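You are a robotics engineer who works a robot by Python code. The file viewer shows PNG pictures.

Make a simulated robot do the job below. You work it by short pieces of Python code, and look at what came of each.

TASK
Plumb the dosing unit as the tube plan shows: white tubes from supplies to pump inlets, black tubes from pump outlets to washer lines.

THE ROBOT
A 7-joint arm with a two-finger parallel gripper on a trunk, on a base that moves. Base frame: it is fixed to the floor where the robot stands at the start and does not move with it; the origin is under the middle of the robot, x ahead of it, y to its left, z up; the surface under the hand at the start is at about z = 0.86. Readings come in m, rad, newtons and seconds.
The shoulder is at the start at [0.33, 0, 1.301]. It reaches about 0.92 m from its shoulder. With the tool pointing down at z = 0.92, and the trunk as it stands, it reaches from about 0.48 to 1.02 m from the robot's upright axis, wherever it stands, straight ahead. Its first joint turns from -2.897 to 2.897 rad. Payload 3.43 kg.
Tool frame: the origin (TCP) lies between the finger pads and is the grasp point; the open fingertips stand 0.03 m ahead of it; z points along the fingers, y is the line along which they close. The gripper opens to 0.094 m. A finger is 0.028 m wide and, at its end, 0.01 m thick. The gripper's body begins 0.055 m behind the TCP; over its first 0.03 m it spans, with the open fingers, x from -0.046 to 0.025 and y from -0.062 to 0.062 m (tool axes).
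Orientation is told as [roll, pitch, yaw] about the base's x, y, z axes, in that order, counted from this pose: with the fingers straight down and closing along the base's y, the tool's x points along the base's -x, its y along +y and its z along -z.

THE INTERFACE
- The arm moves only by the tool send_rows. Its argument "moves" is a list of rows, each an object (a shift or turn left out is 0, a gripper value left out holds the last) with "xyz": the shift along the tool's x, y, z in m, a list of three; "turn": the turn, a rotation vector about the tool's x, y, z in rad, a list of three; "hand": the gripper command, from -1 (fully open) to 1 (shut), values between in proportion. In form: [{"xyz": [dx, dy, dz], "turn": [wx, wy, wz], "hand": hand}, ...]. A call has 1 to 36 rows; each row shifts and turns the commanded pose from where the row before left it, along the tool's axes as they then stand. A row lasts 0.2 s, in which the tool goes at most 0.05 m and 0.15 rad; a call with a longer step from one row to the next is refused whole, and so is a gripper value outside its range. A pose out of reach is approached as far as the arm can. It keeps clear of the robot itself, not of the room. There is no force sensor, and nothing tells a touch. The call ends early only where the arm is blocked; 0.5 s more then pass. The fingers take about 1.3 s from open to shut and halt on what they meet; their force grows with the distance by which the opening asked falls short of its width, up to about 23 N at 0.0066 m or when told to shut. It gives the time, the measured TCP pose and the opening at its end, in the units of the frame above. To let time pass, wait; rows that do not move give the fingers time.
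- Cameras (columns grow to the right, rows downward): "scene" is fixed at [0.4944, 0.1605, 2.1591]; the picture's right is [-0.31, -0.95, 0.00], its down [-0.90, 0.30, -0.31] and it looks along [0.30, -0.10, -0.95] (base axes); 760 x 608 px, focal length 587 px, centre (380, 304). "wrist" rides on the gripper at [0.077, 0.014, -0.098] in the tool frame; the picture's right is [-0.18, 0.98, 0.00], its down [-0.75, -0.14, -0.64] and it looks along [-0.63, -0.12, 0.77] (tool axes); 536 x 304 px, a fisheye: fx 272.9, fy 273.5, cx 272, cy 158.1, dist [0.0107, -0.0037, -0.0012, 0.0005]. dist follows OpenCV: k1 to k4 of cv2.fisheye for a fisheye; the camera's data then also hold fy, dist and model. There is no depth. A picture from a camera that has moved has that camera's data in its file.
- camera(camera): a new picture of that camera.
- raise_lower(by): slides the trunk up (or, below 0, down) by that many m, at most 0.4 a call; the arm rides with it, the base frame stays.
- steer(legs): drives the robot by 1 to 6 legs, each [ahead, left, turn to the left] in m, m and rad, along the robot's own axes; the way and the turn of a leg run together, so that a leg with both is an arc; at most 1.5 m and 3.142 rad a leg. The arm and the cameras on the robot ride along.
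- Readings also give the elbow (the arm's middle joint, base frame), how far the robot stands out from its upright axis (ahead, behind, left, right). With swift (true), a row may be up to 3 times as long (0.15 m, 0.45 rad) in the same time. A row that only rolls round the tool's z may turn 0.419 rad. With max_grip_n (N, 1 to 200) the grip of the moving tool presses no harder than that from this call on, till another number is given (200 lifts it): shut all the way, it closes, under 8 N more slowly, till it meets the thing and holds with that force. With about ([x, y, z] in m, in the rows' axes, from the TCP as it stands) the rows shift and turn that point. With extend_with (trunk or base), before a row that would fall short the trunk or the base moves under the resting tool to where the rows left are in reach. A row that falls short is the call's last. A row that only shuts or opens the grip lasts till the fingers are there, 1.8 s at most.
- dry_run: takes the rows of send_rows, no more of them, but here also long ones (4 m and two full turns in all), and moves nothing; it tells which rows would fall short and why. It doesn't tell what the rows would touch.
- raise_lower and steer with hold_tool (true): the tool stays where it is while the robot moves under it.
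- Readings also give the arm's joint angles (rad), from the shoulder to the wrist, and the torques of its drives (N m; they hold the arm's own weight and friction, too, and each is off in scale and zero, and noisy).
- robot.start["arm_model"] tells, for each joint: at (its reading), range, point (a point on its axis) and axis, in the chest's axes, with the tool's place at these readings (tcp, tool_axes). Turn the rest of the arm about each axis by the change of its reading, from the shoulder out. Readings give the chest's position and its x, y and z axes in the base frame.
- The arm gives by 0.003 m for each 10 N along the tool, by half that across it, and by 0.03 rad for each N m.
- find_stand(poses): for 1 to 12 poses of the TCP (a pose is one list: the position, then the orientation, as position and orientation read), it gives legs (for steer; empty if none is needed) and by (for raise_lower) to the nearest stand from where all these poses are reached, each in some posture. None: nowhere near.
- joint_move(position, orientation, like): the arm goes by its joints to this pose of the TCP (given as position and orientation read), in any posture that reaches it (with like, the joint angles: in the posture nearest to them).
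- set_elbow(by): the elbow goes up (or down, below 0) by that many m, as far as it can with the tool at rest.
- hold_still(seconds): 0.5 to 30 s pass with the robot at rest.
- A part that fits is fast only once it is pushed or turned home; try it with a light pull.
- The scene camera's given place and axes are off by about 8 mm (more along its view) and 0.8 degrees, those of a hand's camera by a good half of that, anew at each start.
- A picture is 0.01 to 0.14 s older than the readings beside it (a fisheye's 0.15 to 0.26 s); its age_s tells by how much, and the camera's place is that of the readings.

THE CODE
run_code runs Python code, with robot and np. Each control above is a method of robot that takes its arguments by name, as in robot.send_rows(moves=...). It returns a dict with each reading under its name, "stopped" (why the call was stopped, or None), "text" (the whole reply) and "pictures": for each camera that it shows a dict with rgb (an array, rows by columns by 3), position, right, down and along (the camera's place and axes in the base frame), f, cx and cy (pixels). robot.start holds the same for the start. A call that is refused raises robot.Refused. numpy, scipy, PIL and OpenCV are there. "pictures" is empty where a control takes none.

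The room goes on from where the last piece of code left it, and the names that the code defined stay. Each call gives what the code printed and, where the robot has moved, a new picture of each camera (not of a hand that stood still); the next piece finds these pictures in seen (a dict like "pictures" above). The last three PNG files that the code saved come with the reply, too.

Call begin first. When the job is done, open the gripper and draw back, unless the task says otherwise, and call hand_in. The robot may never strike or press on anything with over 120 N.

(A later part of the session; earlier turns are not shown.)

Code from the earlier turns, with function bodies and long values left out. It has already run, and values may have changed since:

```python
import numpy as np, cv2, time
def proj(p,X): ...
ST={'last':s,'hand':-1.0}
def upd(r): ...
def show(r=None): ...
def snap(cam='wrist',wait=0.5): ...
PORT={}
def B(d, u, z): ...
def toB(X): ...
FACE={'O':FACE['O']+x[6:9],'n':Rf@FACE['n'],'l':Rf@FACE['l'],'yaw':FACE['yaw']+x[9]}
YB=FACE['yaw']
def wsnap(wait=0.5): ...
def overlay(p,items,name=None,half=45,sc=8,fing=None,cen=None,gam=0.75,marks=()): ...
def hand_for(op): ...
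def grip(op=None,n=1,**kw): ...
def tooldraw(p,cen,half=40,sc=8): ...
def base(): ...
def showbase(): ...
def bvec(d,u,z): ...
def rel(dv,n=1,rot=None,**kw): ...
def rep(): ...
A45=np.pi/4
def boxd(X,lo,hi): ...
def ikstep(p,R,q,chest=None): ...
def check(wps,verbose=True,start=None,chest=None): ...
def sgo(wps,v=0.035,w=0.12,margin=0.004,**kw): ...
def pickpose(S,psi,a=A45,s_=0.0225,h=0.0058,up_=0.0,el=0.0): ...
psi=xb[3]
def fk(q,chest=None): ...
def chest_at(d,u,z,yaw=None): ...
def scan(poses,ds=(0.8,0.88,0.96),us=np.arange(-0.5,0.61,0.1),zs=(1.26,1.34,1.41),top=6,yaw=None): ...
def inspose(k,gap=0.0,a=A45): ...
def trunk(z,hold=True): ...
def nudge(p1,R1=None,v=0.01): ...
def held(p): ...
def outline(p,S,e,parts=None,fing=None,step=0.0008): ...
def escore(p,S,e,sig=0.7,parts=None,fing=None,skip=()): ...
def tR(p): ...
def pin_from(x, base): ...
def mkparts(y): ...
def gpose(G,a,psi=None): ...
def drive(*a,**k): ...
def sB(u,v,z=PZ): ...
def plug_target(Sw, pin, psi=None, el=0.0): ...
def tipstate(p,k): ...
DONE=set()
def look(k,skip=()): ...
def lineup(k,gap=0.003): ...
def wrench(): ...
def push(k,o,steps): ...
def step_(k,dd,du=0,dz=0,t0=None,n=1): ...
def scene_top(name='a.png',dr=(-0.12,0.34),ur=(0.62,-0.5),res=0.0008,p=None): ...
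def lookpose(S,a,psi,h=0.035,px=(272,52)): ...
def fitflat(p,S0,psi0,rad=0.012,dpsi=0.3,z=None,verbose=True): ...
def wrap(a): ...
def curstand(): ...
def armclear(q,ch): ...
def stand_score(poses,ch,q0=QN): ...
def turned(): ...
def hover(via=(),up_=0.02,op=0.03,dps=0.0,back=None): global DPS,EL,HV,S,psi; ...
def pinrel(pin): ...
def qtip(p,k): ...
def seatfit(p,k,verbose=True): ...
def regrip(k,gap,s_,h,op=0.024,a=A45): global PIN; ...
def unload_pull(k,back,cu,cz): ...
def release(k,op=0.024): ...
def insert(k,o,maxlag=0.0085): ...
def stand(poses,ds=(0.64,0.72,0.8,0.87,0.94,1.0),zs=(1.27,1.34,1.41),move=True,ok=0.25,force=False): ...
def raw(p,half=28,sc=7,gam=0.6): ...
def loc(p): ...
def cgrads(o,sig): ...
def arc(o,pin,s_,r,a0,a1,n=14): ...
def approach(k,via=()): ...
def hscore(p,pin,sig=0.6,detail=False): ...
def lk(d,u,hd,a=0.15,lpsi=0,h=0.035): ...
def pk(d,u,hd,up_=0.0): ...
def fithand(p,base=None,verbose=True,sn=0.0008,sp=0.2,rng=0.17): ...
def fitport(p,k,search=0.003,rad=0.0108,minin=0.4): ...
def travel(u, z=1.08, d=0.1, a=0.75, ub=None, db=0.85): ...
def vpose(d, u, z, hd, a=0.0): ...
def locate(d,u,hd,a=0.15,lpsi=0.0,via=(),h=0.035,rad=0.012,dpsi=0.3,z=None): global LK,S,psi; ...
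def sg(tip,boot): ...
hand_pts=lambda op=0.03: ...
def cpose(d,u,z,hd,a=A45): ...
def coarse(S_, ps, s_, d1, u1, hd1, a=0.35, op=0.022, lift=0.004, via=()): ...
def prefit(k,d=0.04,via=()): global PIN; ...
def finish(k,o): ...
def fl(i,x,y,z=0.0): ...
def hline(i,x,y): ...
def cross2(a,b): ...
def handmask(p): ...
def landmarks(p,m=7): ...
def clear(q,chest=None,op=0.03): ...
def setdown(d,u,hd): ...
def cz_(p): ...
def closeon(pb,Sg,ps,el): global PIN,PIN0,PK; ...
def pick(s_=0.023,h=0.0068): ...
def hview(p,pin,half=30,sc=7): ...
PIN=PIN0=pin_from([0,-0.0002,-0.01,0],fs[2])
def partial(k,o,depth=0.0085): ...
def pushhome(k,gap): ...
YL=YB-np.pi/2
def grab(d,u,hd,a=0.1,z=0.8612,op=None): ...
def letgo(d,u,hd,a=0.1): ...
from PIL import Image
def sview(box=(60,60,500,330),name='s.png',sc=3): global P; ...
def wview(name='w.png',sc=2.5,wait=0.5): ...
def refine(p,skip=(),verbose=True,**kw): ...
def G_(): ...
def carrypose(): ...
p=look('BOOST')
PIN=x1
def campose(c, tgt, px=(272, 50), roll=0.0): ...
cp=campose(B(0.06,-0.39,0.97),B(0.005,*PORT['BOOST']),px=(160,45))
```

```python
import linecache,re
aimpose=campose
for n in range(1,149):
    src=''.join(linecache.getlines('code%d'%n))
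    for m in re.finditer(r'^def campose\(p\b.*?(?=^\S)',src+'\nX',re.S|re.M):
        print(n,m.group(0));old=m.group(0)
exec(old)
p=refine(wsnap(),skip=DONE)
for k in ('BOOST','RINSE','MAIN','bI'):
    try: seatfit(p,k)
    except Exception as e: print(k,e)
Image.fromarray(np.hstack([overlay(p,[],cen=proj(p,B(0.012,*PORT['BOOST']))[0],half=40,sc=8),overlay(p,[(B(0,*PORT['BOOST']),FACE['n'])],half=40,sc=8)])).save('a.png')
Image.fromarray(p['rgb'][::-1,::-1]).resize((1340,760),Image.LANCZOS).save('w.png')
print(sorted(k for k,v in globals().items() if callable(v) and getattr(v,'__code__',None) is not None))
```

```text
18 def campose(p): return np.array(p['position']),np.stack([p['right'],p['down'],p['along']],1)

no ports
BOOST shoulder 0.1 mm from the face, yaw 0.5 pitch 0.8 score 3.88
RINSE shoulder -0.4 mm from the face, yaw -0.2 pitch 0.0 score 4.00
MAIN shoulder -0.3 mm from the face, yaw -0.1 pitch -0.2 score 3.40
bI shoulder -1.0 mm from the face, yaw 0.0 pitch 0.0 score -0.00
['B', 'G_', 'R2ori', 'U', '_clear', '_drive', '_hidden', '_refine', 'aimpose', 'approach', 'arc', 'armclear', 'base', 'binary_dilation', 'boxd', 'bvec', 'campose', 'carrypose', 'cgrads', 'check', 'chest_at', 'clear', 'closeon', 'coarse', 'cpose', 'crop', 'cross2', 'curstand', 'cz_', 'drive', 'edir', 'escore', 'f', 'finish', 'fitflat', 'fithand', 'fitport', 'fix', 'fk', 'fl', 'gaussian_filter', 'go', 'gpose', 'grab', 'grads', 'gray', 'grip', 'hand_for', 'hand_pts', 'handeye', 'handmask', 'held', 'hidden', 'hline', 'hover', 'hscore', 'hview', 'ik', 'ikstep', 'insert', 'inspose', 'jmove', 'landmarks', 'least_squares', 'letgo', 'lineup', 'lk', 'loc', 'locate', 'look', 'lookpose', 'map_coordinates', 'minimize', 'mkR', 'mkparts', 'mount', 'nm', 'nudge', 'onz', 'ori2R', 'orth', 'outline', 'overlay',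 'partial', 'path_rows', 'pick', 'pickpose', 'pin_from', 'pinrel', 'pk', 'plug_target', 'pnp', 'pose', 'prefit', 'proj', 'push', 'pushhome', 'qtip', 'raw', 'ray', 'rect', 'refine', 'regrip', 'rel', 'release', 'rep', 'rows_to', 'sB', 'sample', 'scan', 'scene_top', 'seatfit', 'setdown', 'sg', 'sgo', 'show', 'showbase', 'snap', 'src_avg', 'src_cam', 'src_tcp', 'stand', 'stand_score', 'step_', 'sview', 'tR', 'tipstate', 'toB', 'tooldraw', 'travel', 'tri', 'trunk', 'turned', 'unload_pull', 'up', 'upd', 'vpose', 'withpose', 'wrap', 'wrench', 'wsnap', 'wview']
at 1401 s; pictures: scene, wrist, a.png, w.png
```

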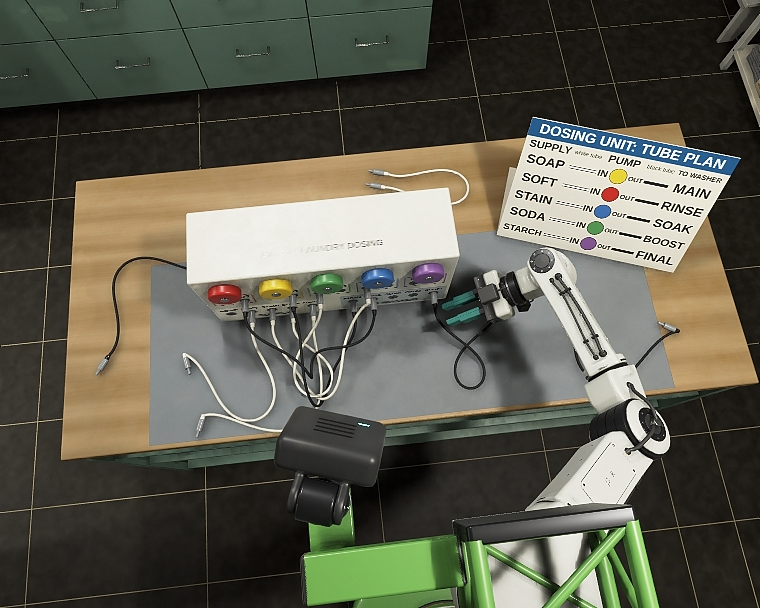

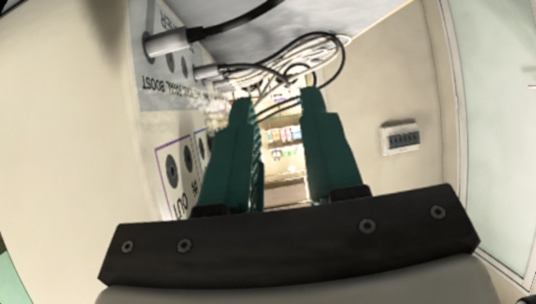

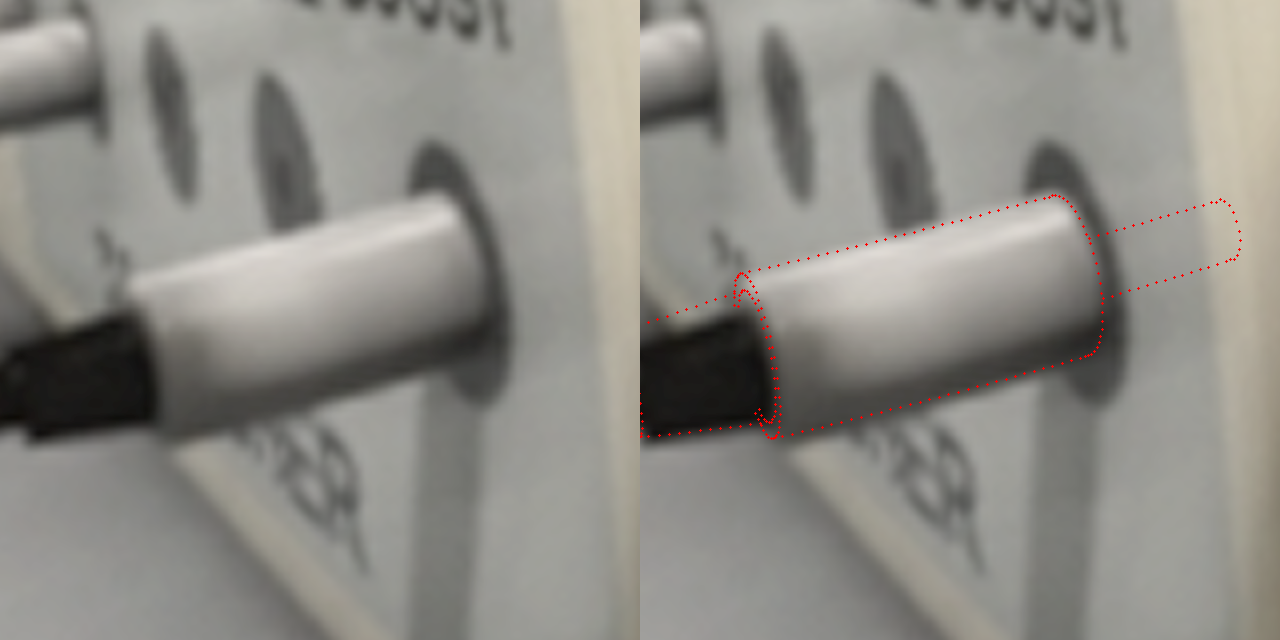

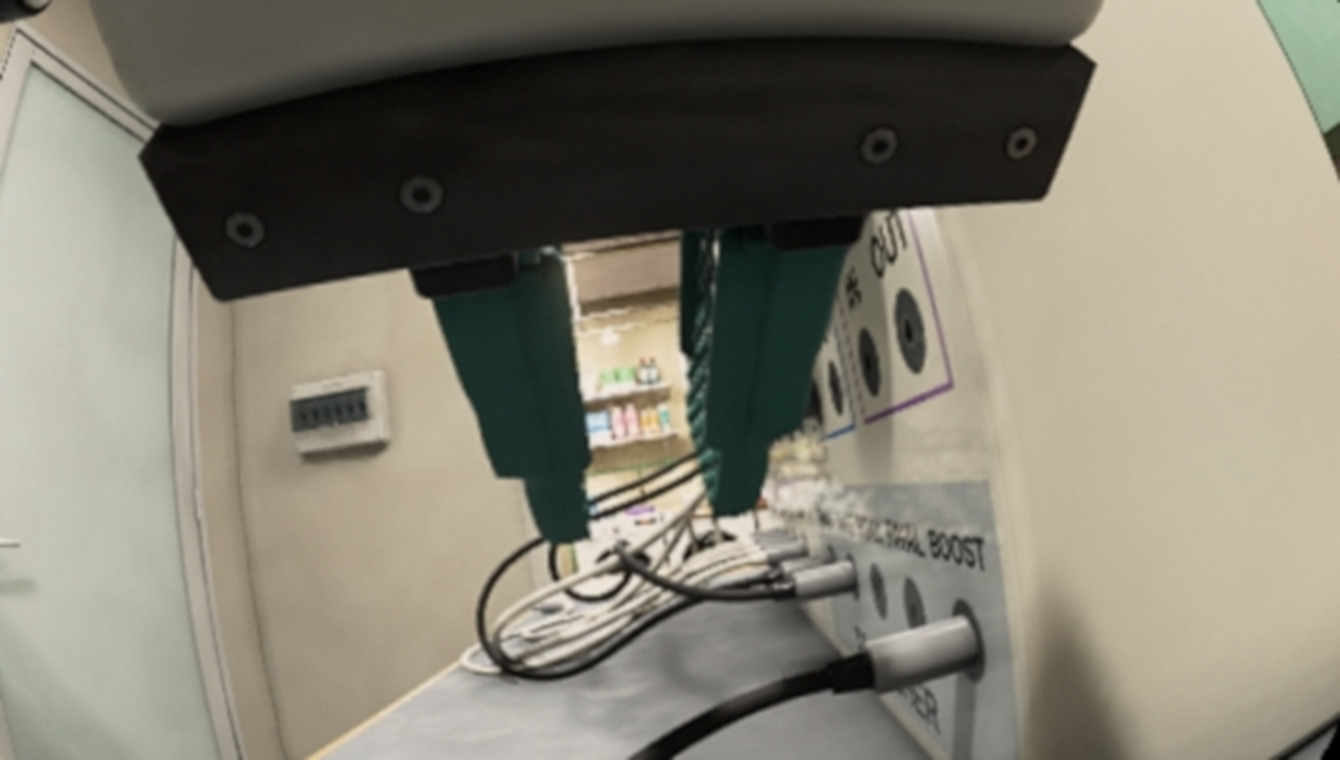

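```python
sgo([gpose(B(0.10,-0.32,1.03),0.7,YB+0.6),gpose(B(0.08,-0.42,1.05),0.5,YB)],v=0.03)
drive(0.82,-0.42,hold=False)
print(G_());show()
P=snap('scene',0.5)
scene_top('a.png',dr=(-0.2,0.3),ur=(0.1,-0.85),res=0.0008,p=P)
```

```text
check: {'table': (94, 'cam'), 'box': (37, 'fing2'), 'pump': (47, 'fing2'), 'plan': (128, 'wrist'), 'wall': (1579, 'arm')} err 0.0000 q [ 1.65  1.06 -1.8   2.2   0.75 -1.29  0.61]
base [ 0.0181 -0.1074 -0.193 ] in B [ 0.8191 -0.4262] rel yaw 0.007 chest [ 0.4892 -0.4249  1.4052] out [0.792, 0.45, 0.327, 0.401] None
[ 0.0495 -0.6433  1.0487]
t 1406.7 pos [0.7254, -0.4726, 1.0762] ori [-0.002, -0.5, -0.205] open 0.024 stop None 
  q [1.649, 1.035, -1.787, 2.201, 0.738, -1.306, 0.595] elbow [0.2916, -0.4839, 1.2108] tau [-1.6, 13.93, 8.67, 5.57, -0.99, 0.31, 0.09]
at 1407 s; pictures: scene, wrist, a.png
```

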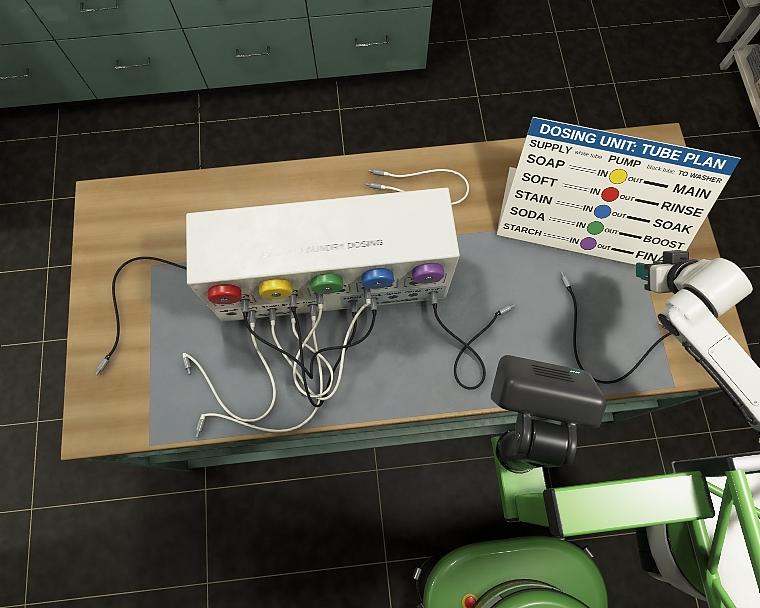

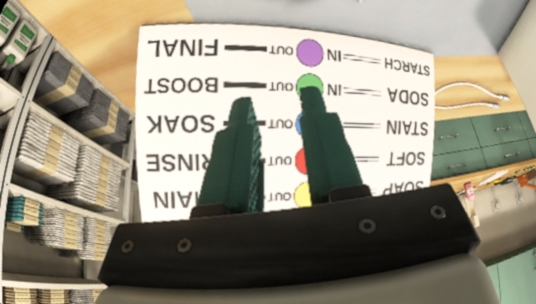

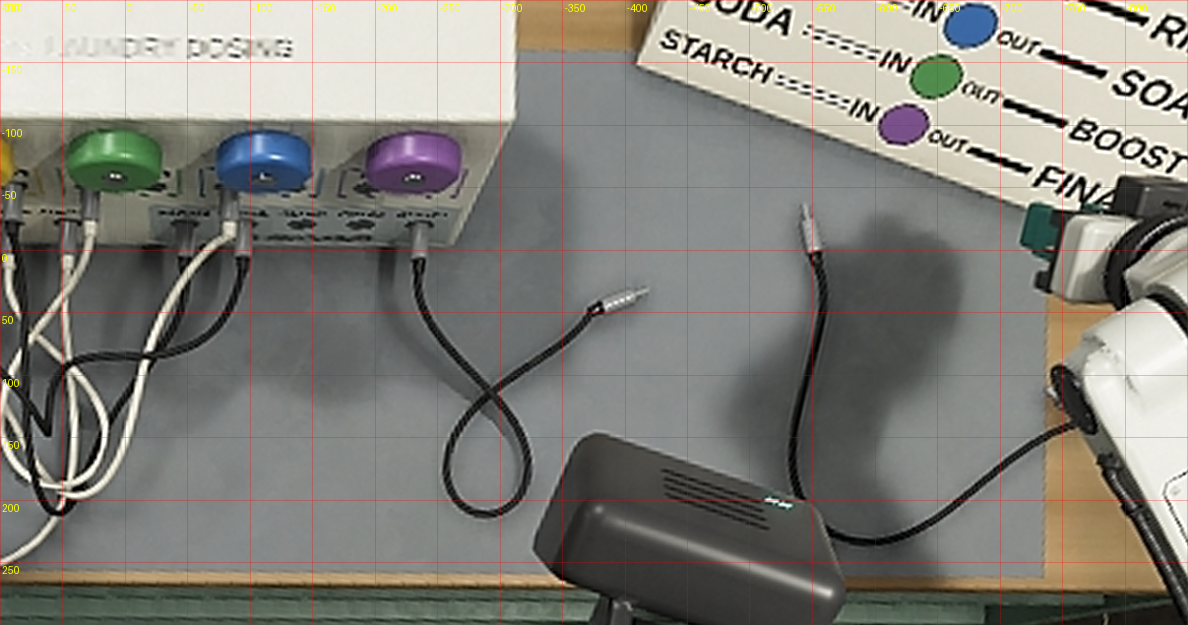

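```python
sgo([gpose(B(0.06,-0.55,1.0),0.4,YB)],v=0.03)
upd(robot.set_elbow(by=-0.15))
WHITE=False
grip(0.03)
locate(-0.022,-0.545,12,a=0.25,lpsi=5)
hover(back=bvec(0,0,0.015));show()
```

```text
check: {'table': (184, 'fing'), 'box': (233, 'body'), 'pump': (255, 'body'), 'plan': (85, 'fing'), 'wall': (1859, 'arm')} err 0.0000 q [ 1.52  0.93 -1.91  2.23  0.59 -1.43  0.77]
check: {'table': (85, 'fing'), 'box': (178, 'fore'), 'pump': (201, 'fore'), 'plan': (39, 'motor'), 'wall': (1826, 'arm')} err 0.0000 q [ 1.06  0.47 -1.24  1.66  0.41 -1.55  0.18]
plug at [ -22.8 -541.4  867.5] heading rel 12.5 deg score 2.88
check: {'table': (51, 'cam'), 'box': (186, 'fore'), 'pump': (207, 'fore'), 'plan': (47, 'body'), 'wall': (1736, 'arm')} err 0.0000 q [ 1.53 -0.02 -1.23  1.83  0.37 -1.14 -0.55]
joint fit: shift [0.2 0.  0.3] z 867.8 dpsi 0.0 el -0.0 lat 0.5 score 5.79
t 1415.3 pos [0.7852, -0.3885, 0.9121] ori [-0.001, -0.786, 0.02] open 0.03 stop None 
  q [1.538, -0.03, -1.23, 1.836, 0.374, -1.143, -0.564] elbow [0.3756, -0.1758, 1.035] tau [-1.55, 3.85, -0.1, 9.79, -0.36, 0.47, 0.15]
at 1415 s; pictures: scene, wrist, a.png
```

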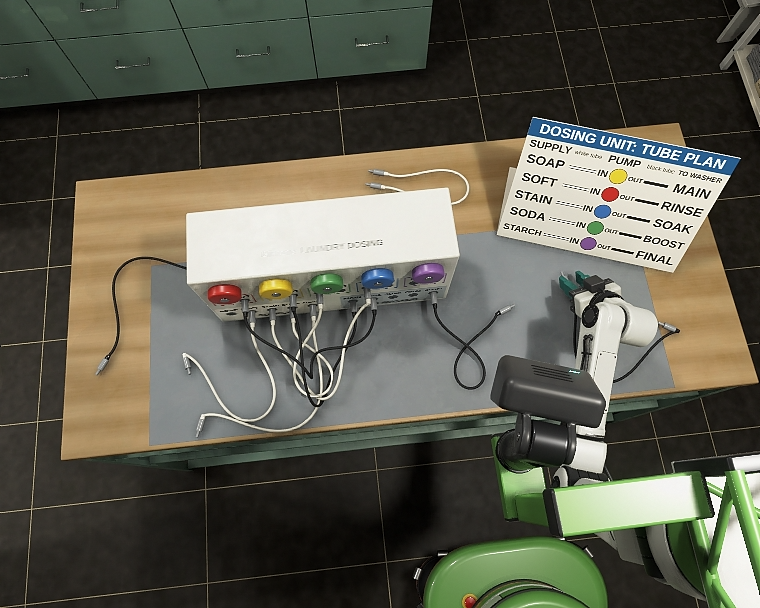

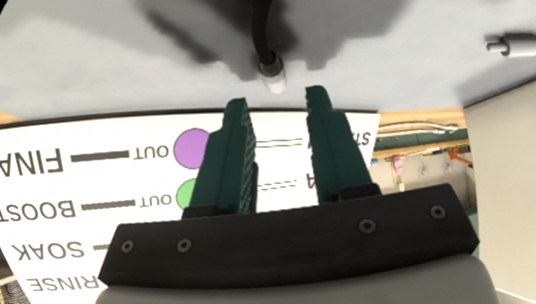

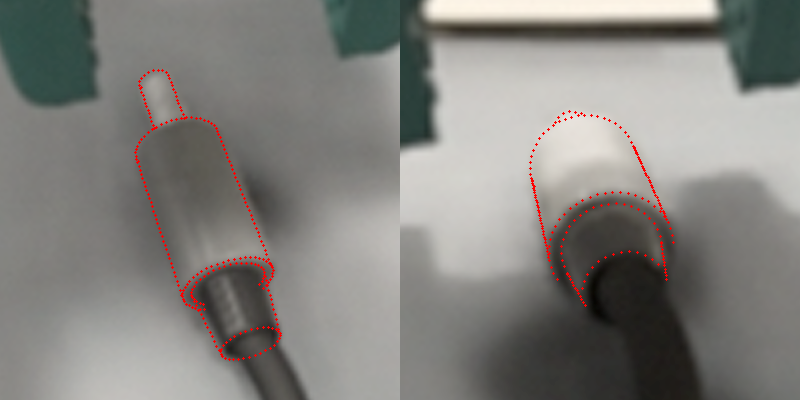

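```python
pick()
Image.fromarray(hview(PK,PIN)).save('a.png')
g=G_()
sgo([gpose(B(g[0]+0.01,g[1],g[2]+0.04),A45,psi)],v=0.01)
sgo([gpose(B(0.07,-0.53,1.02),0.78,YB+0.1),gpose(B(0.09,-0.48,1.08),0.78,YB)],v=0.015)
drive(0.83,-0.27,hold=False)
print(G_());sview((250,150,700,500));show()
```

```text
corner err mm: along 0.3 side 0.3 up 0.7 tries 1
opening 0.0122 | shoulder ahead of corner 22.7, axis above corner 6.1 mm, pitch -0.1
in hand: dy 0.27 dn 1.24 mm dpitch -0.1 dyaw 0.5 deg, scores [3.1 5.3 0.1 4.1] | shoulder ahead of corner 22.7, axis above corner 7.3 mm, pitch -0.2
check: {'table': (51, 'cam'), 'box': (236, 'body'), 'pump': (255, 'fore'), 'plan': (68, 'fing'), 'wall': (1722, 'arm')} err 0.0000 q [ 1.54 -0.06 -1.2   1.91  0.35 -1.22 -0.58]
check: {'table': (88, 'cam'), 'box': (201, 'body'), 'pump': (213, 'body'), 'plan': (83, 'fing'), 'wall': (1641, 'arm')} err 0.0000 q [ 1.43 -0.27 -1.31  2.5  -0.1  -1.65 -0.28]
base [ 0.0356  0.0396 -0.187 ] in B [ 0.8312 -0.2786] rel yaw 0.013 chest [ 0.5017 -0.2696  1.4064] out [0.75, 0.45, 0.347, 0.321] None
[ 0.1016 -0.3268  1.0818]
t 1427.1 pos [0.7301, -0.1509, 1.1071] ori [0.001, -0.782, -0.198] open 0.0122 stop None 
  q [1.484, -0.286, -1.347, 2.503, -0.101, -1.658, -0.302] elbow [0.405, 0.0759, 1.044] tau [-1.55, -1.94, -2.0, 7.5, -0.23, 0.61, 0.11]
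at 1427 s; pictures: scene, wrist, a.png, s.png
```

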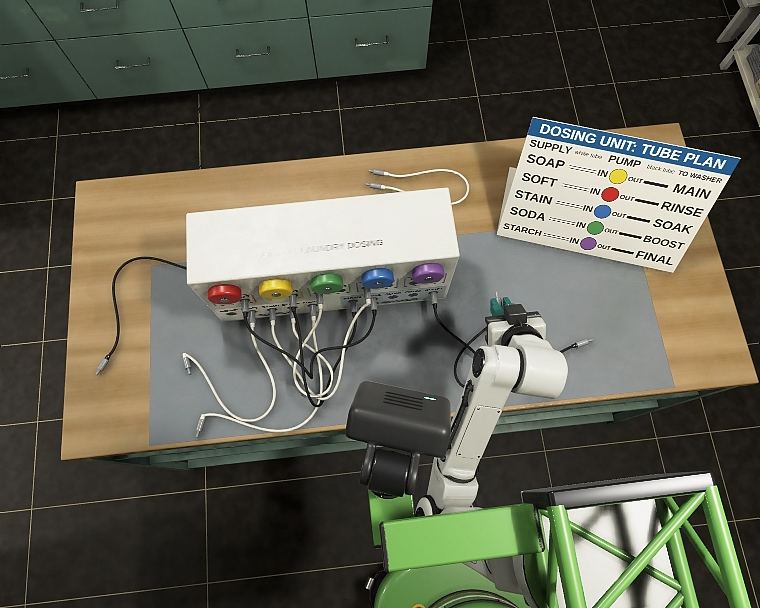

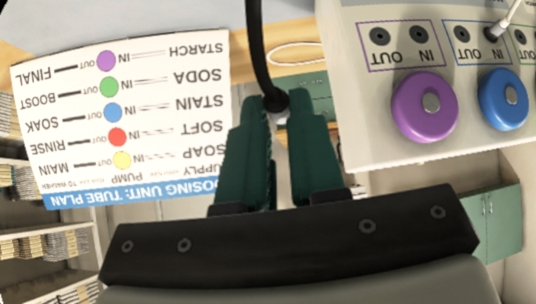

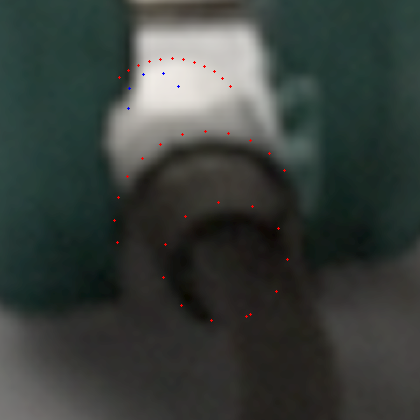

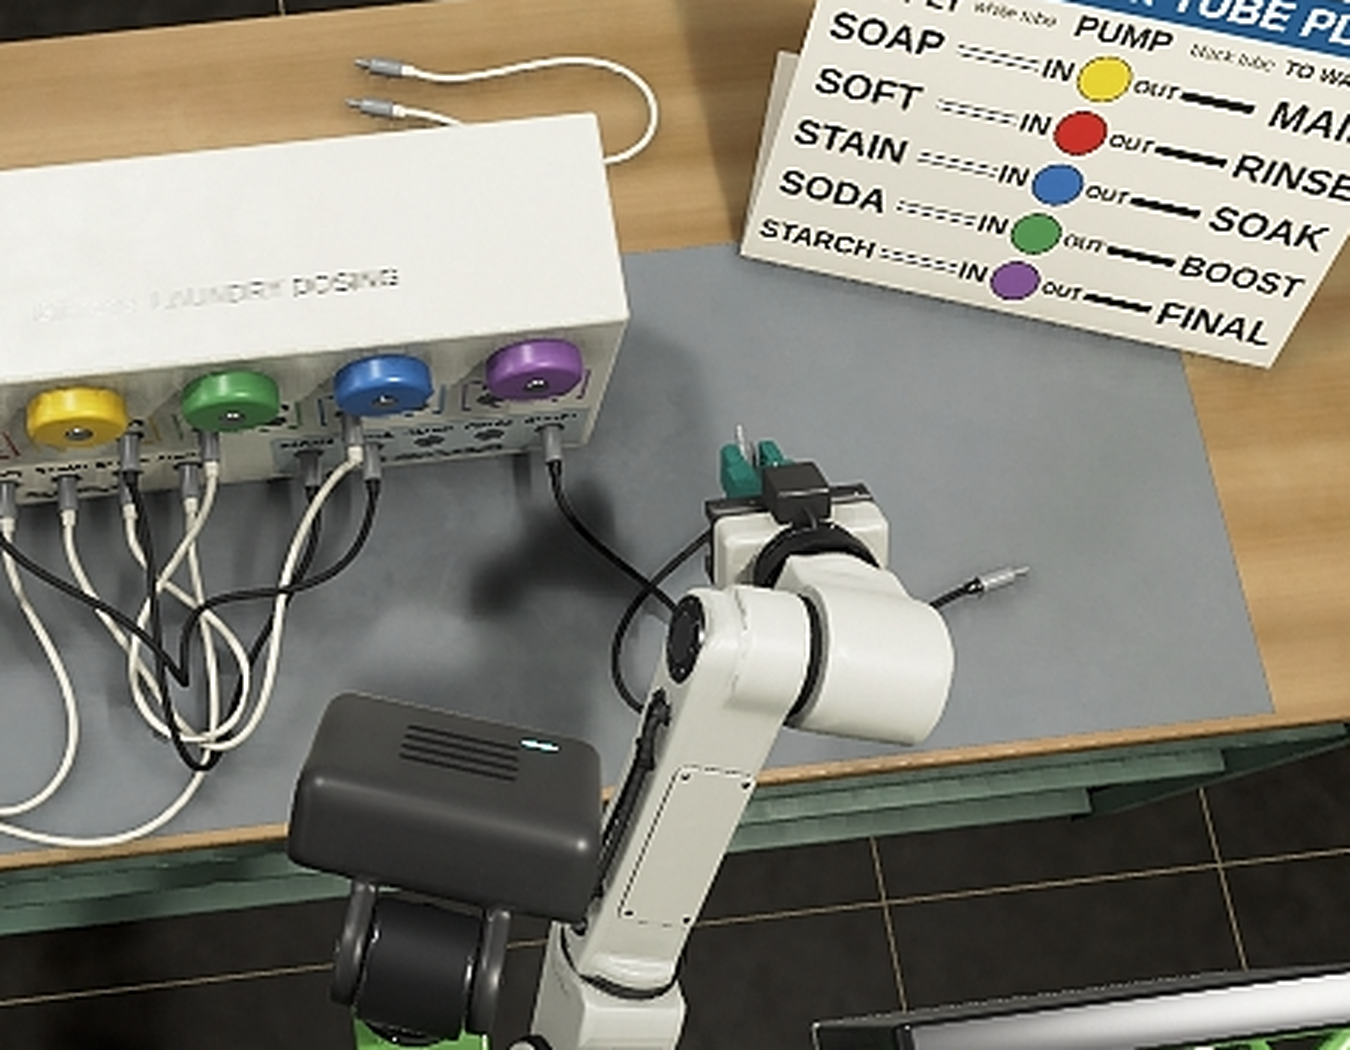

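```python
sgo([gpose(B(0.09,-0.31,1.02),0.78,YB)],v=0.015)
drive(0.85,-0.15,hold=False);print(G_())
o=approach('FINAL');show()
```

```text
check: {'table': (184, 'cam'), 'box': (73, 'fing'), 'pump': (67, 'fing'), 'plan': (231, 'fing'), 'wall': (1430, 'arm')} err 0.0000 q [ 1.4  -0.44 -1.18  2.36 -0.13 -1.42 -0.43]
base [ 0.0437  0.1754 -0.191 ] in B [ 0.8503 -0.1439] rel yaw 0.009 chest [ 0.5191 -0.1412  1.4058] out [0.762, 0.45, 0.32, 0.334] None
[ 0.1081 -0.1785  1.0194]
check: {'table': (131, 'cam'), 'box': (42, 'fing'), 'pump': (53, 'fing'), 'plan': (275, 'fing'), 'wall': (1307, 'arm')} err 0.0000 q [ 1.45 -0.38 -1.23  2.14 -0.11 -1.24 -0.37]
in hand: dy -0.42 dn -0.25 mm dpitch 0.5 dyaw 0.1 deg, scores [3.6 5.3 2.9 7.6] | shoulder ahead of corner 22.8, axis above corner 7.0 mm, pitch 0.3
check: {'table': (81, 'cam'), 'box': (26, 'fing'), 'pump': (48, 'motor'), 'plan': (265, 'fing'), 'wall': (1324, 'arm')} err 0.0000 q [ 1.47 -0.36 -1.23  1.97 -0.09 -1.09 -0.36]
  FINAL tip gap 10.3 du -0.13 dz -0.44 mm; axis yaw 0.1 pitch 0.1 deg; finger gap 27.1
  FINAL tip gap 2.8 du -0.79 dz -0.39 mm; axis yaw 0.1 pitch 0.1 deg; finger gap 19.7
  FINAL tip gap 2.7 du 0.27 dz 0.30 mm; axis yaw 0.0 pitch 0.1 deg; finger gap 19.5
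  ports used 13 corr [-0.1 -0.1  1.1  1.   0.3 -0.5]
t 1437.0 pos [0.8199, -0.0192, 0.9396] ori [0.003, -0.783, -0.211] open 0.0122 stop None 
  q [1.485, -0.33, -1.265, 1.946, -0.087, -1.084, -0.328] elbow [0.4118, 0.2194, 1.0497] tau [-1.51, -2.7, -2.81, 9.25, -0.5, 0.6, 0.12]
at 1437 s; pictures: scene, wrist, b.png
```

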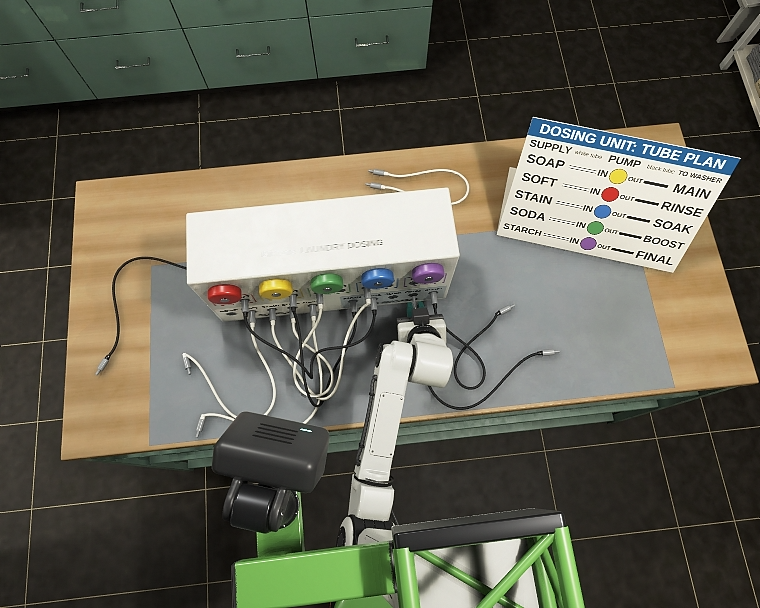

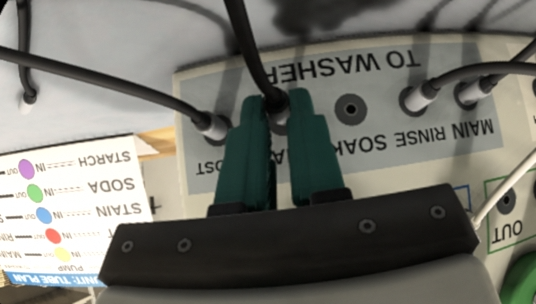

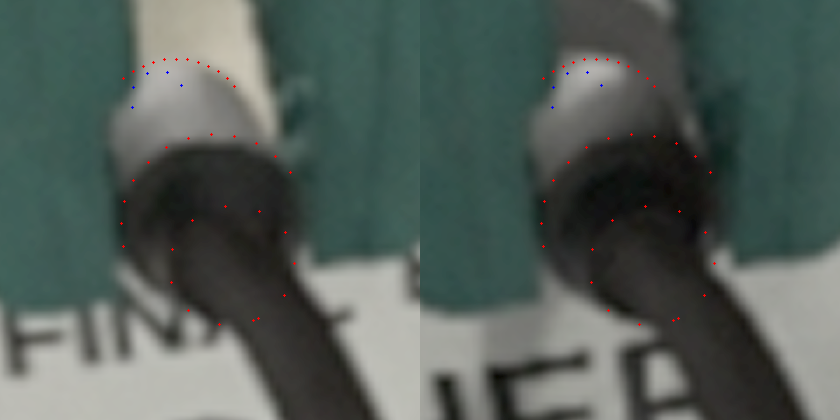

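```python
p=look('FINAL');x1=fithand(p,PIN0)
def tipdiff(a,b): return np.linalg.norm((a['S']+0.014*a['e'])-(b['S']+0.014*b['e']))
print('tip diff %.1f'%(tipdiff(x1,PIN)*1e3))
if tipdiff(x1,PIN)>0.0007: PIN=x1;pf,o=lineup('FINAL')
print(finish('FINAL',o));show()
```

```text
in hand: dy -0.20 dn -0.10 mm dpitch 1.2 dyaw 0.4 deg, scores [5.3 4.8 1.7 8.8] | shoulder ahead of corner 22.9, axis above corner 7.1 mm, pitch 1.1
tip diff 0.7
check: {'table': (82, 'cam'), 'box': (26, 'fing'), 'pump': (47, 'motor'), 'plan': (264, 'fing'), 'wall': (1334, 'arm')} err 0.0000 q [ 1.47 -0.35 -1.24  1.96 -0.1  -1.1  -0.34]
  FINAL tip gap 9.4 du -0.27 dz 2.95 mm; axis yaw 0.3 pitch -0.2 deg; finger gap 26.1
  FINAL tip gap 3.6 du -0.84 dz -0.30 mm; axis yaw 0.3 pitch -0.2 deg; finger gap 20.2
  FINAL tip gap 2.3 du 0.16 dz 0.27 mm; axis yaw 0.3 pitch -0.2 deg; finger gap 18.9
  ports used 12 corr [ 0.  -0.1  0.7  0.8  0.1 -0.3]
FINAL cmd/real: 2.5/2.2(-1N) 5.0/4.2(1N) 7.5/5.5(4N) 10.0/8.6(5N) 11.5/9.2(7N) 13.0/9.8(9N) 14.5/10.5(12N) 16.0/12.4(10N) 17.5/14.4(10N) 19.0/14.8(13N) 20.5/15.4(15N) 22.0/16.3(17N) | du 0.3 dz -0.5 finger gap -0.0 finger near face
unloaded depth 16.4, pulled depth 16.3, pull 7 N
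FINAL shoulder 0.2 mm from the face, yaw -0.1 pitch 0.5 score 4.05
check: {'table': (75, 'cam'), 'box': (4, 'fing'), 'pump': (33, 'motor'), 'plan': (250, 'fing'), 'wall': (1337, 'arm')} err 0.0000 q [ 1.52 -0.27 -1.35  1.89 -0.08 -1.06 -0.27]
opening 0.0127 shoulder ahead of corner 24.4, axis above corner 12.1 mm, pitch -0.1
FINAL push home: 15.2/13.5(5N) 17.2/13.5(10N) 18.5/13.5(16N) 19.8/13.4(18N) 21.1/14.1(21N) 22.4/15.5(21N) 23.7/16.9(20N) 25.0/18.1(20N) | went 4.9 mm, finger gap 0.3
unloaded depth 18.2, pulled depth 18.2, pull 8 N
FINAL shoulder 0.6 mm from the face, yaw -0.1 pitch 0.6 score 4.09
True
t 1479.4 pos [0.7935, -0.0159, 0.9866] ori [0.001, -0.784, -0.201] open 0.0237 stop None 
  q [1.422, -0.375, -1.199, 2.126, -0.089, -1.225, -0.38] elbow [0.4096, 0.2326, 1.0596] tau [-1.47, -2.01, -3.01, 8.89, -0.42, 0.58, 0.14]
at 1479 s; pictures: scene, wrist, a.png
```

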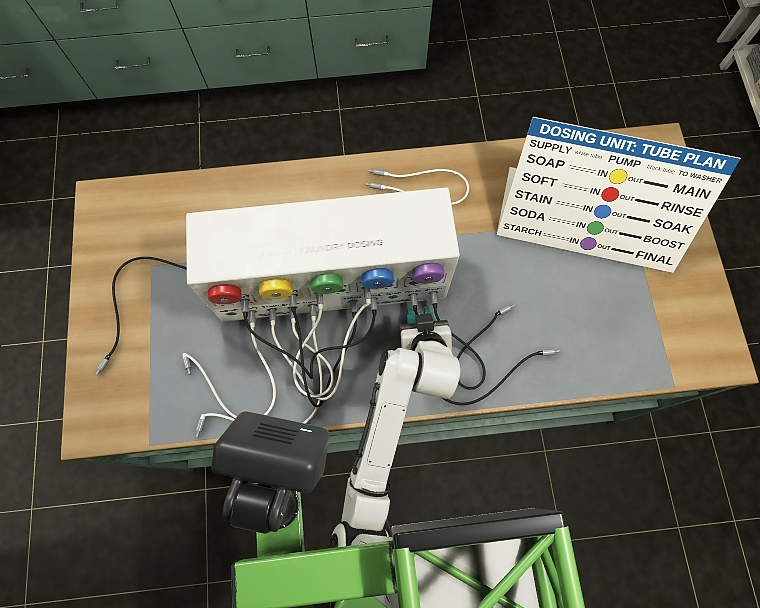

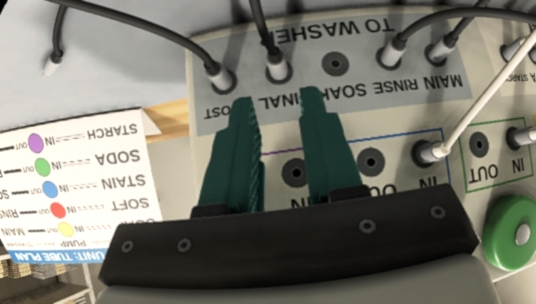

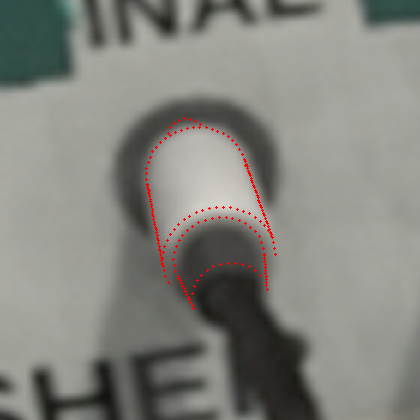

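```python
sgo([gpose(B(0.09,-0.2,1.03),0.7,YB),gpose(B(0.11,-0.36,1.04),0.5,YB-0.5)],v=0.03)
P=snap('scene',0.5)
d_,u_,hd_=sg((560,352),(542,353))
print(stand_score([lk(d_,u_,hd_,0.25,-50),pk(d_,u_,hd_,0.02),pk(d_,u_,hd_)],None,ST['last']['joint angles'])[:2])
locate(d_,u_,hd_,a=0.25,lpsi=-50)
hover(back=bvec(0,0,0.015));show()
```

```text
check: {'table': (152, 'cam'), 'box': (53, 'fing'), 'pump': (42, 'fing'), 'plan': (233, 'fing'), 'wall': (1334, 'arm')} err 0.0001 q [ 1.52  0.32 -1.37  2.21  0.12 -1.8   0.48]
guess [ 0.154 -0.489] -93
(np.float64(0.39252027849048843), np.float64(0.04010558196547392))
check: {'table': (85, 'fing'), 'box': (103, 'body'), 'pump': (102, 'body'), 'plan': (214, 'body'), 'wall': (1570, 'arm')} err 0.0000 q [ 1.55  0.39 -1.22  1.7   0.23 -1.62  0.61]
plug at [ 150.7 -482.   867.5] heading rel -90.5 deg score 3.01
check: {'table': (51, 'cam'), 'box': (87, 'fore'), 'pump': (64, 'fore'), 'plan': (213, 'body'), 'wall': (1527, 'arm')} err 0.0000 q [ 1.43  0.2  -1.32  1.53 -0.59 -1.51  1.5 ]
joint fit: shift [-0.1 -0.2 -0.1] z 867.2 dpsi -0.3 el 1.0 lat 0.2 score 5.42
t 1488.2 pos [0.6695, -0.2629, 0.9121] ori [0.006, -0.784, -1.786] open 0.0297 stop None 
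  q [1.436, 0.194, -1.319, 1.539, -0.593, -1.511, 1.494] elbow [0.4012, 0.0295, 1.0428] tau [-1.53, 8.2, 2.0, 9.1, -1.26, -0.09, 0.09]
at 1488 s; pictures: scene, wrist, a.png
```

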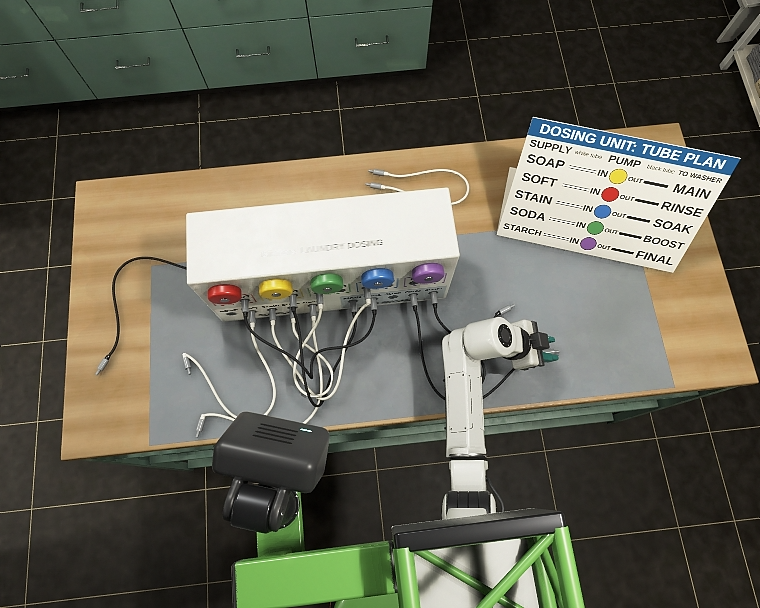

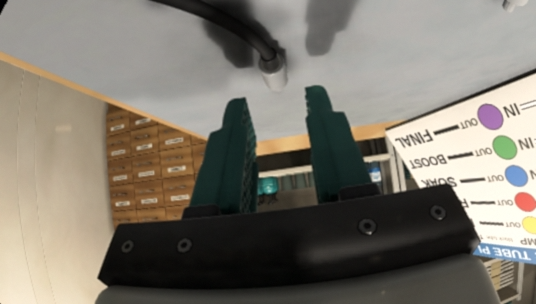

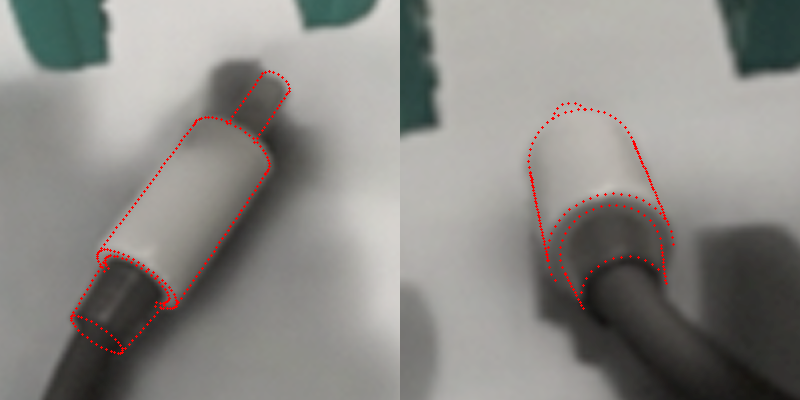

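```python
pick()
Image.fromarray(hview(PK,PIN)).save('a.png')
g=G_()
sgo([gpose(B(g[0],g[1]+0.01,g[2]+0.04),A45,psi)],v=0.01)
sgo([gpose(B(0.12,-0.39,0.99),0.78,YB-0.8),gpose(B(0.09,-0.28,1.02),0.78,YB-0.1)],v=0.015,w=0.08)
def approach2(k,via=()):
    global PIN
    pe=prefit(k,via=via);pf,o=lineup(k)
    x1=fithand(pf,PIN0);print('tip diff %.1f'%(tipdiff(x1,PIN)*1e3))
    im=np.hstack([hview(pe,PIN),hview(pf,PIN),hview(pf,x1)]);Image.fromarray(im).save('b.png')
    return o,x1
o,x1=approach2('pO');show()
```

```text
corner err mm: along 0.1 side 0.4 up 0.3 tries 1
opening 0.0126 | shoulder ahead of corner 22.9, axis above corner 6.2 mm, pitch -0.4
in hand: dy -0.08 dn 1.15 mm dpitch 0.1 dyaw 0.8 deg, scores [2.  5.5 1.9 5.2] | shoulder ahead of corner 22.9, axis above corner 7.4 mm, pitch -0.3
check: {'table': (48, 'cam'), 'box': (84, 'fore'), 'pump': (60, 'fore'), 'plan': (216, 'body'), 'wall': (1525, 'arm')} err 0.0000 q [ 1.4   0.2  -1.31  1.59 -0.59 -1.58  1.48]
check: {'table': (77, 'cam'), 'box': (67, 'fing'), 'pump': (48, 'fing'), 'plan': (222, 'body'), 'wall': (1392, 'arm')} err 0.0000 q [ 1.46 -0.16 -1.14  2.28  0.04 -1.45 -0.26]
check: {'table': (164, 'cam'), 'box': (37, 'fing'), 'pump': (29, 'fing'), 'plan': (243, 'fing'), 'wall': (1386, 'arm')} err 0.0000 q [ 1.36 -0.19 -1.22  2.19 -0.05 -1.34 -0.2 ]
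in hand: dy 0.27 dn -0.34 mm dpitch -3.5 dyaw 0.0 deg, scores [3.  5.3 2.4 9.6] | shoulder ahead of corner 22.4, axis above corner 7.2 mm, pitch -3.8
check: {'table': (149, 'cam'), 'box': (27, 'fing'), 'pump': (26, 'fing2'), 'plan': (236, 'fing'), 'wall': (1387, 'arm')} err 0.0000 q [ 1.38 -0.2  -1.18  2.16  0.01 -1.25 -0.25]
  pO tip gap 10.4 du 0.33 dz 2.10 mm; axis yaw -0.1 pitch -0.2 deg; finger gap 28.4
  pO tip gap 3.4 du -0.26 dz 0.07 mm; axis yaw -0.1 pitch -0.2 deg; finger gap 21.4
  ports used 15 corr [-0.7 -0.1  0.3 -0.6  0.1  0.7]
in hand: dy -0.07 dn 0.51 mm dpitch 0.7 dyaw -0.2 deg, scores [6.5 6.  0.8 8.9] | shoulder ahead of corner 23.0, axis above corner 7.8 mm, pitch 0.4
tip diff 3.4
t 1502.4 pos [0.8089, -0.0604, 1.0214] ori [-0.011, -0.847, -0.208] open 0.0126 stop None 
  q [1.368, -0.161, -1.204, 2.143, 0.002, -1.246, -0.211] elbow [0.4018, 0.1602, 1.0401] tau [-1.51, 1.09, -1.21, 9.37, -0.53, 0.68, 0.12]
at 1502 s; pictures: scene, wrist, a.png, b.png
```

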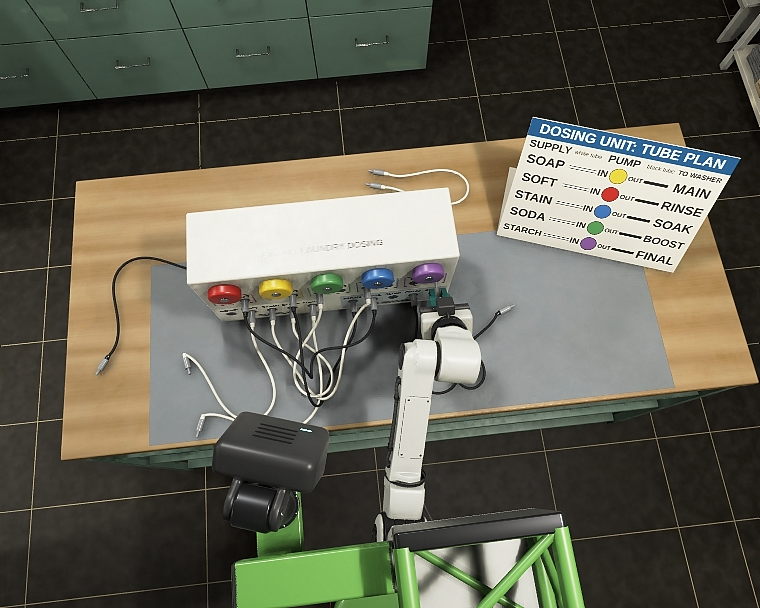

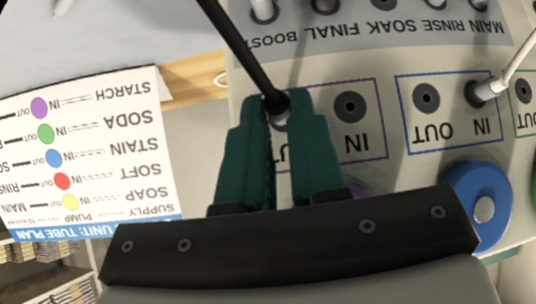

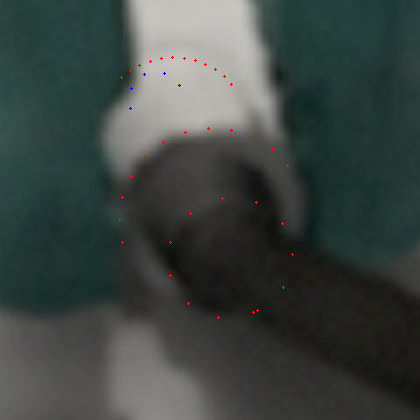

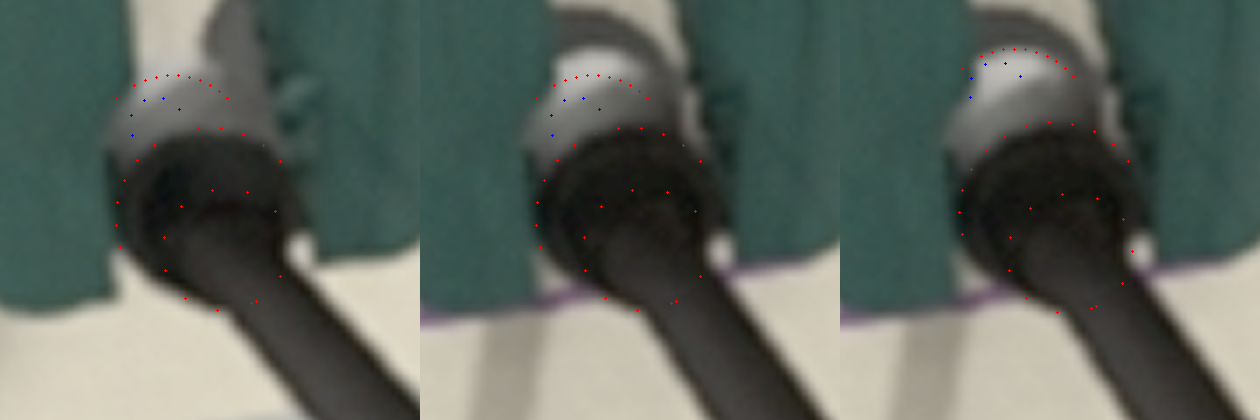

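```python
PIN=x1;pf,o=lineup('pO');Image.fromarray(hview(pf,PIN)).save('b.png')
print(finish('pO',o));show()
```

```text
check: {'table': (160, 'cam'), 'box': (26, 'fing'), 'pump': (24, 'fing2'), 'plan': (235, 'fing'), 'wall': (1415, 'arm')} err 0.0000 q [ 1.37 -0.11 -1.24  2.15  0.   -1.34 -0.16]
  pO tip gap 9.2 du 0.87 dz 0.30 mm; axis yaw 0.2 pitch 0.5 deg; finger gap 26.4
  pO tip gap 3.3 du -0.15 dz -0.79 mm; axis yaw 0.3 pitch 0.5 deg; finger gap 20.5
  pO tip gap 2.5 du -0.18 dz 0.53 mm; axis yaw 0.2 pitch 0.5 deg; finger gap 19.7
  pO tip gap 3.2 du -0.07 dz -0.30 mm; axis yaw 0.2 pitch 0.5 deg; finger gap 20.3
  ports used 16 corr [ 0.1  0.1  1.2 -0.4  0.1  0.4]
pO cmd/real: 2.5/2.4(2N) 5.0/4.0(5N) 7.5/6.5(6N) 10.0/8.3(11N) 11.5/8.7(11N) 13.0/9.6(15N) 14.5/10.4(19N) 16.0/12.8(15N) 17.5/14.3(15N) 19.0/14.3(20N) 20.5/14.3(21N) 22.0/15.5(26N) | du 0.2 dz -0.1 finger gap 1.3 finger near face
unloaded depth 15.5, pulled depth 15.4, pull 7 N
pO shoulder 1.0 mm from the face, yaw -0.2 pitch 0.7 score 4.20
check: {'table': (155, 'cam'), 'box': (5, 'fing'), 'pump': (5, 'fing'), 'plan': (219, 'fing'), 'wall': (1435, 'arm')} err 0.0000 q [ 1.31 -0.02 -1.24  2.09  0.03 -1.3  -0.06]
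opening 0.0128 shoulder ahead of corner 24.7, axis above corner 11.4 mm, pitch -0.0
pO push home: 15.1/13.1(7N) 17.1/13.2(13N) 18.4/13.3(16N) 19.7/13.5(20N) 21.0/14.8(23N) 22.3/16.0(24N) 23.6/17.1(24N) 24.9/18.6(21N) | went 5.5 mm, finger gap 0.1
unloaded depth 18.5, pulled depth 18.4, pull 7 N
pO shoulder 0.9 mm from the face, yaw -0.0 pitch 0.7 score 4.29
True
t 1545.7 pos [0.7881, -0.0551, 1.066] ori [0.005, -0.787, -0.206] open 0.0239 stop None 
  q [1.403, -0.086, -1.288, 2.29, 0.016, -1.485, -0.127] elbow [0.4042, 0.1318, 1.0376] tau [-1.48, 2.39, -0.47, 8.44, -0.48, 0.63, 0.15]
at 1546 s; pictures: scene, wrist, b.png, a.png
```

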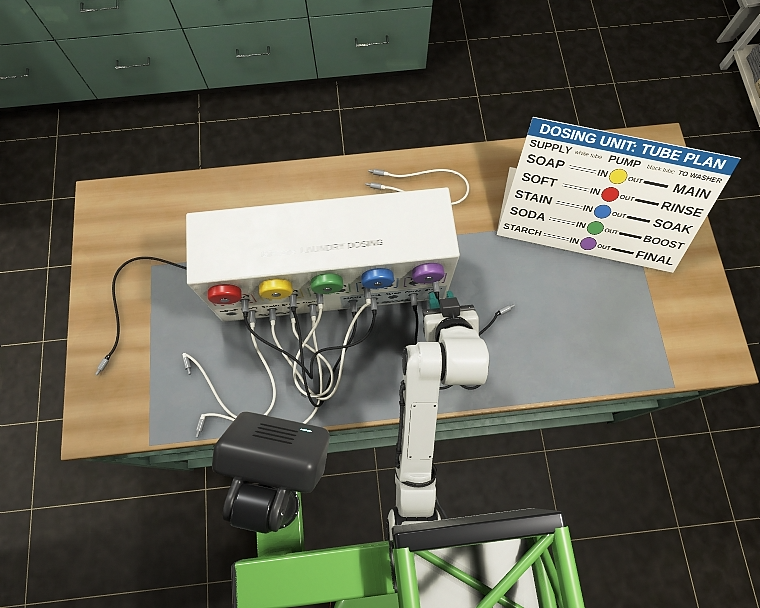

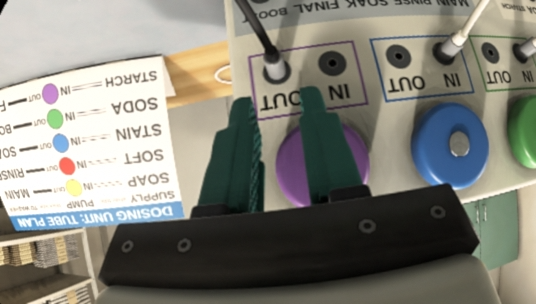

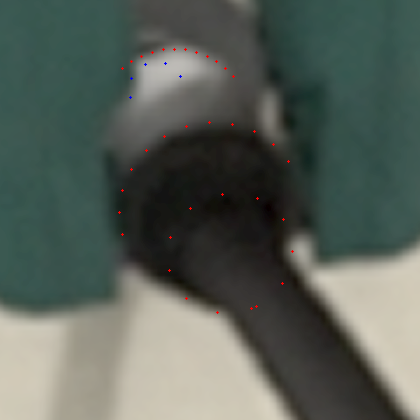

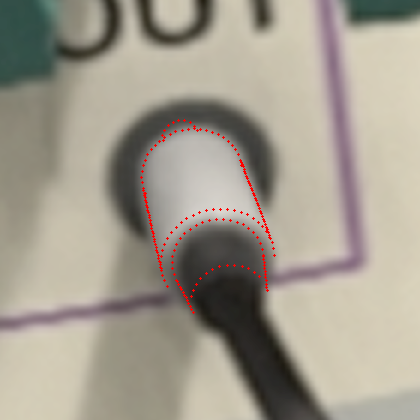

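```python
def finish(k,o):
    st=insert(k,o)
    if st=='on the face?': return False
    g=release(k)
    if g>(0.0003 if WHITE else 0.0015) or st not in('bottomed','finger near face'): g=pushhome(k,g)
    return g<0.002
sgo([gpose(B(0.11,-0.22,1.12),0.8,YB)],v=0.02)
P=snap('scene',0.5)
d_,u_,hd_=sg((96.5,375),(108,357))
ps_=[lk(d_,u_,hd_,0.2,-170),pk(d_,u_,hd_,0.02),pk(d_,u_,hd_)]
for yaw in (YL,YL-0.4):
    print('yaw',yaw-YB);scan(ps_,ds=(-0.6,-0.5,-0.4,-0.3,-0.2,-0.1),us=(0.95,1.05,1.15,1.25),zs=(1.3,1.41),yaw=yaw,top=4)
```

```text
check: {'table': (203, 'fore'), 'box': (55, 'fing'), 'pump': (29, 'fing'), 'plan': (258, 'fing'), 'wall': (1426, 'arm')} err 0.0000 q [ 1.38  0.01 -1.32  2.55  0.04 -1.75 -0.02]
guess [0.075 0.53 ] 148
yaw -1.5707963267948966
[ 0.44  0.51  0.04 -0.5   0.95  1.41]
[ 0.41  0.46  0.04 -0.5   1.05  1.41]
[ 0.4   0.45  0.04 -0.4   1.15  1.41]
[ 0.38  0.38  0.04 -0.4   1.05  1.41]
yaw -1.9707963267948965
[ 0.42  0.44  0.04 -0.6   0.95  1.41]
[ 0.4   0.41  0.04 -0.5   1.15  1.41]
[ 0.4   0.5   0.04 -0.6   1.05  1.41]
[ 0.34  0.34  0.04 -0.5   1.05  1.41]
at 1548 s; pictures: scene, wrist
```

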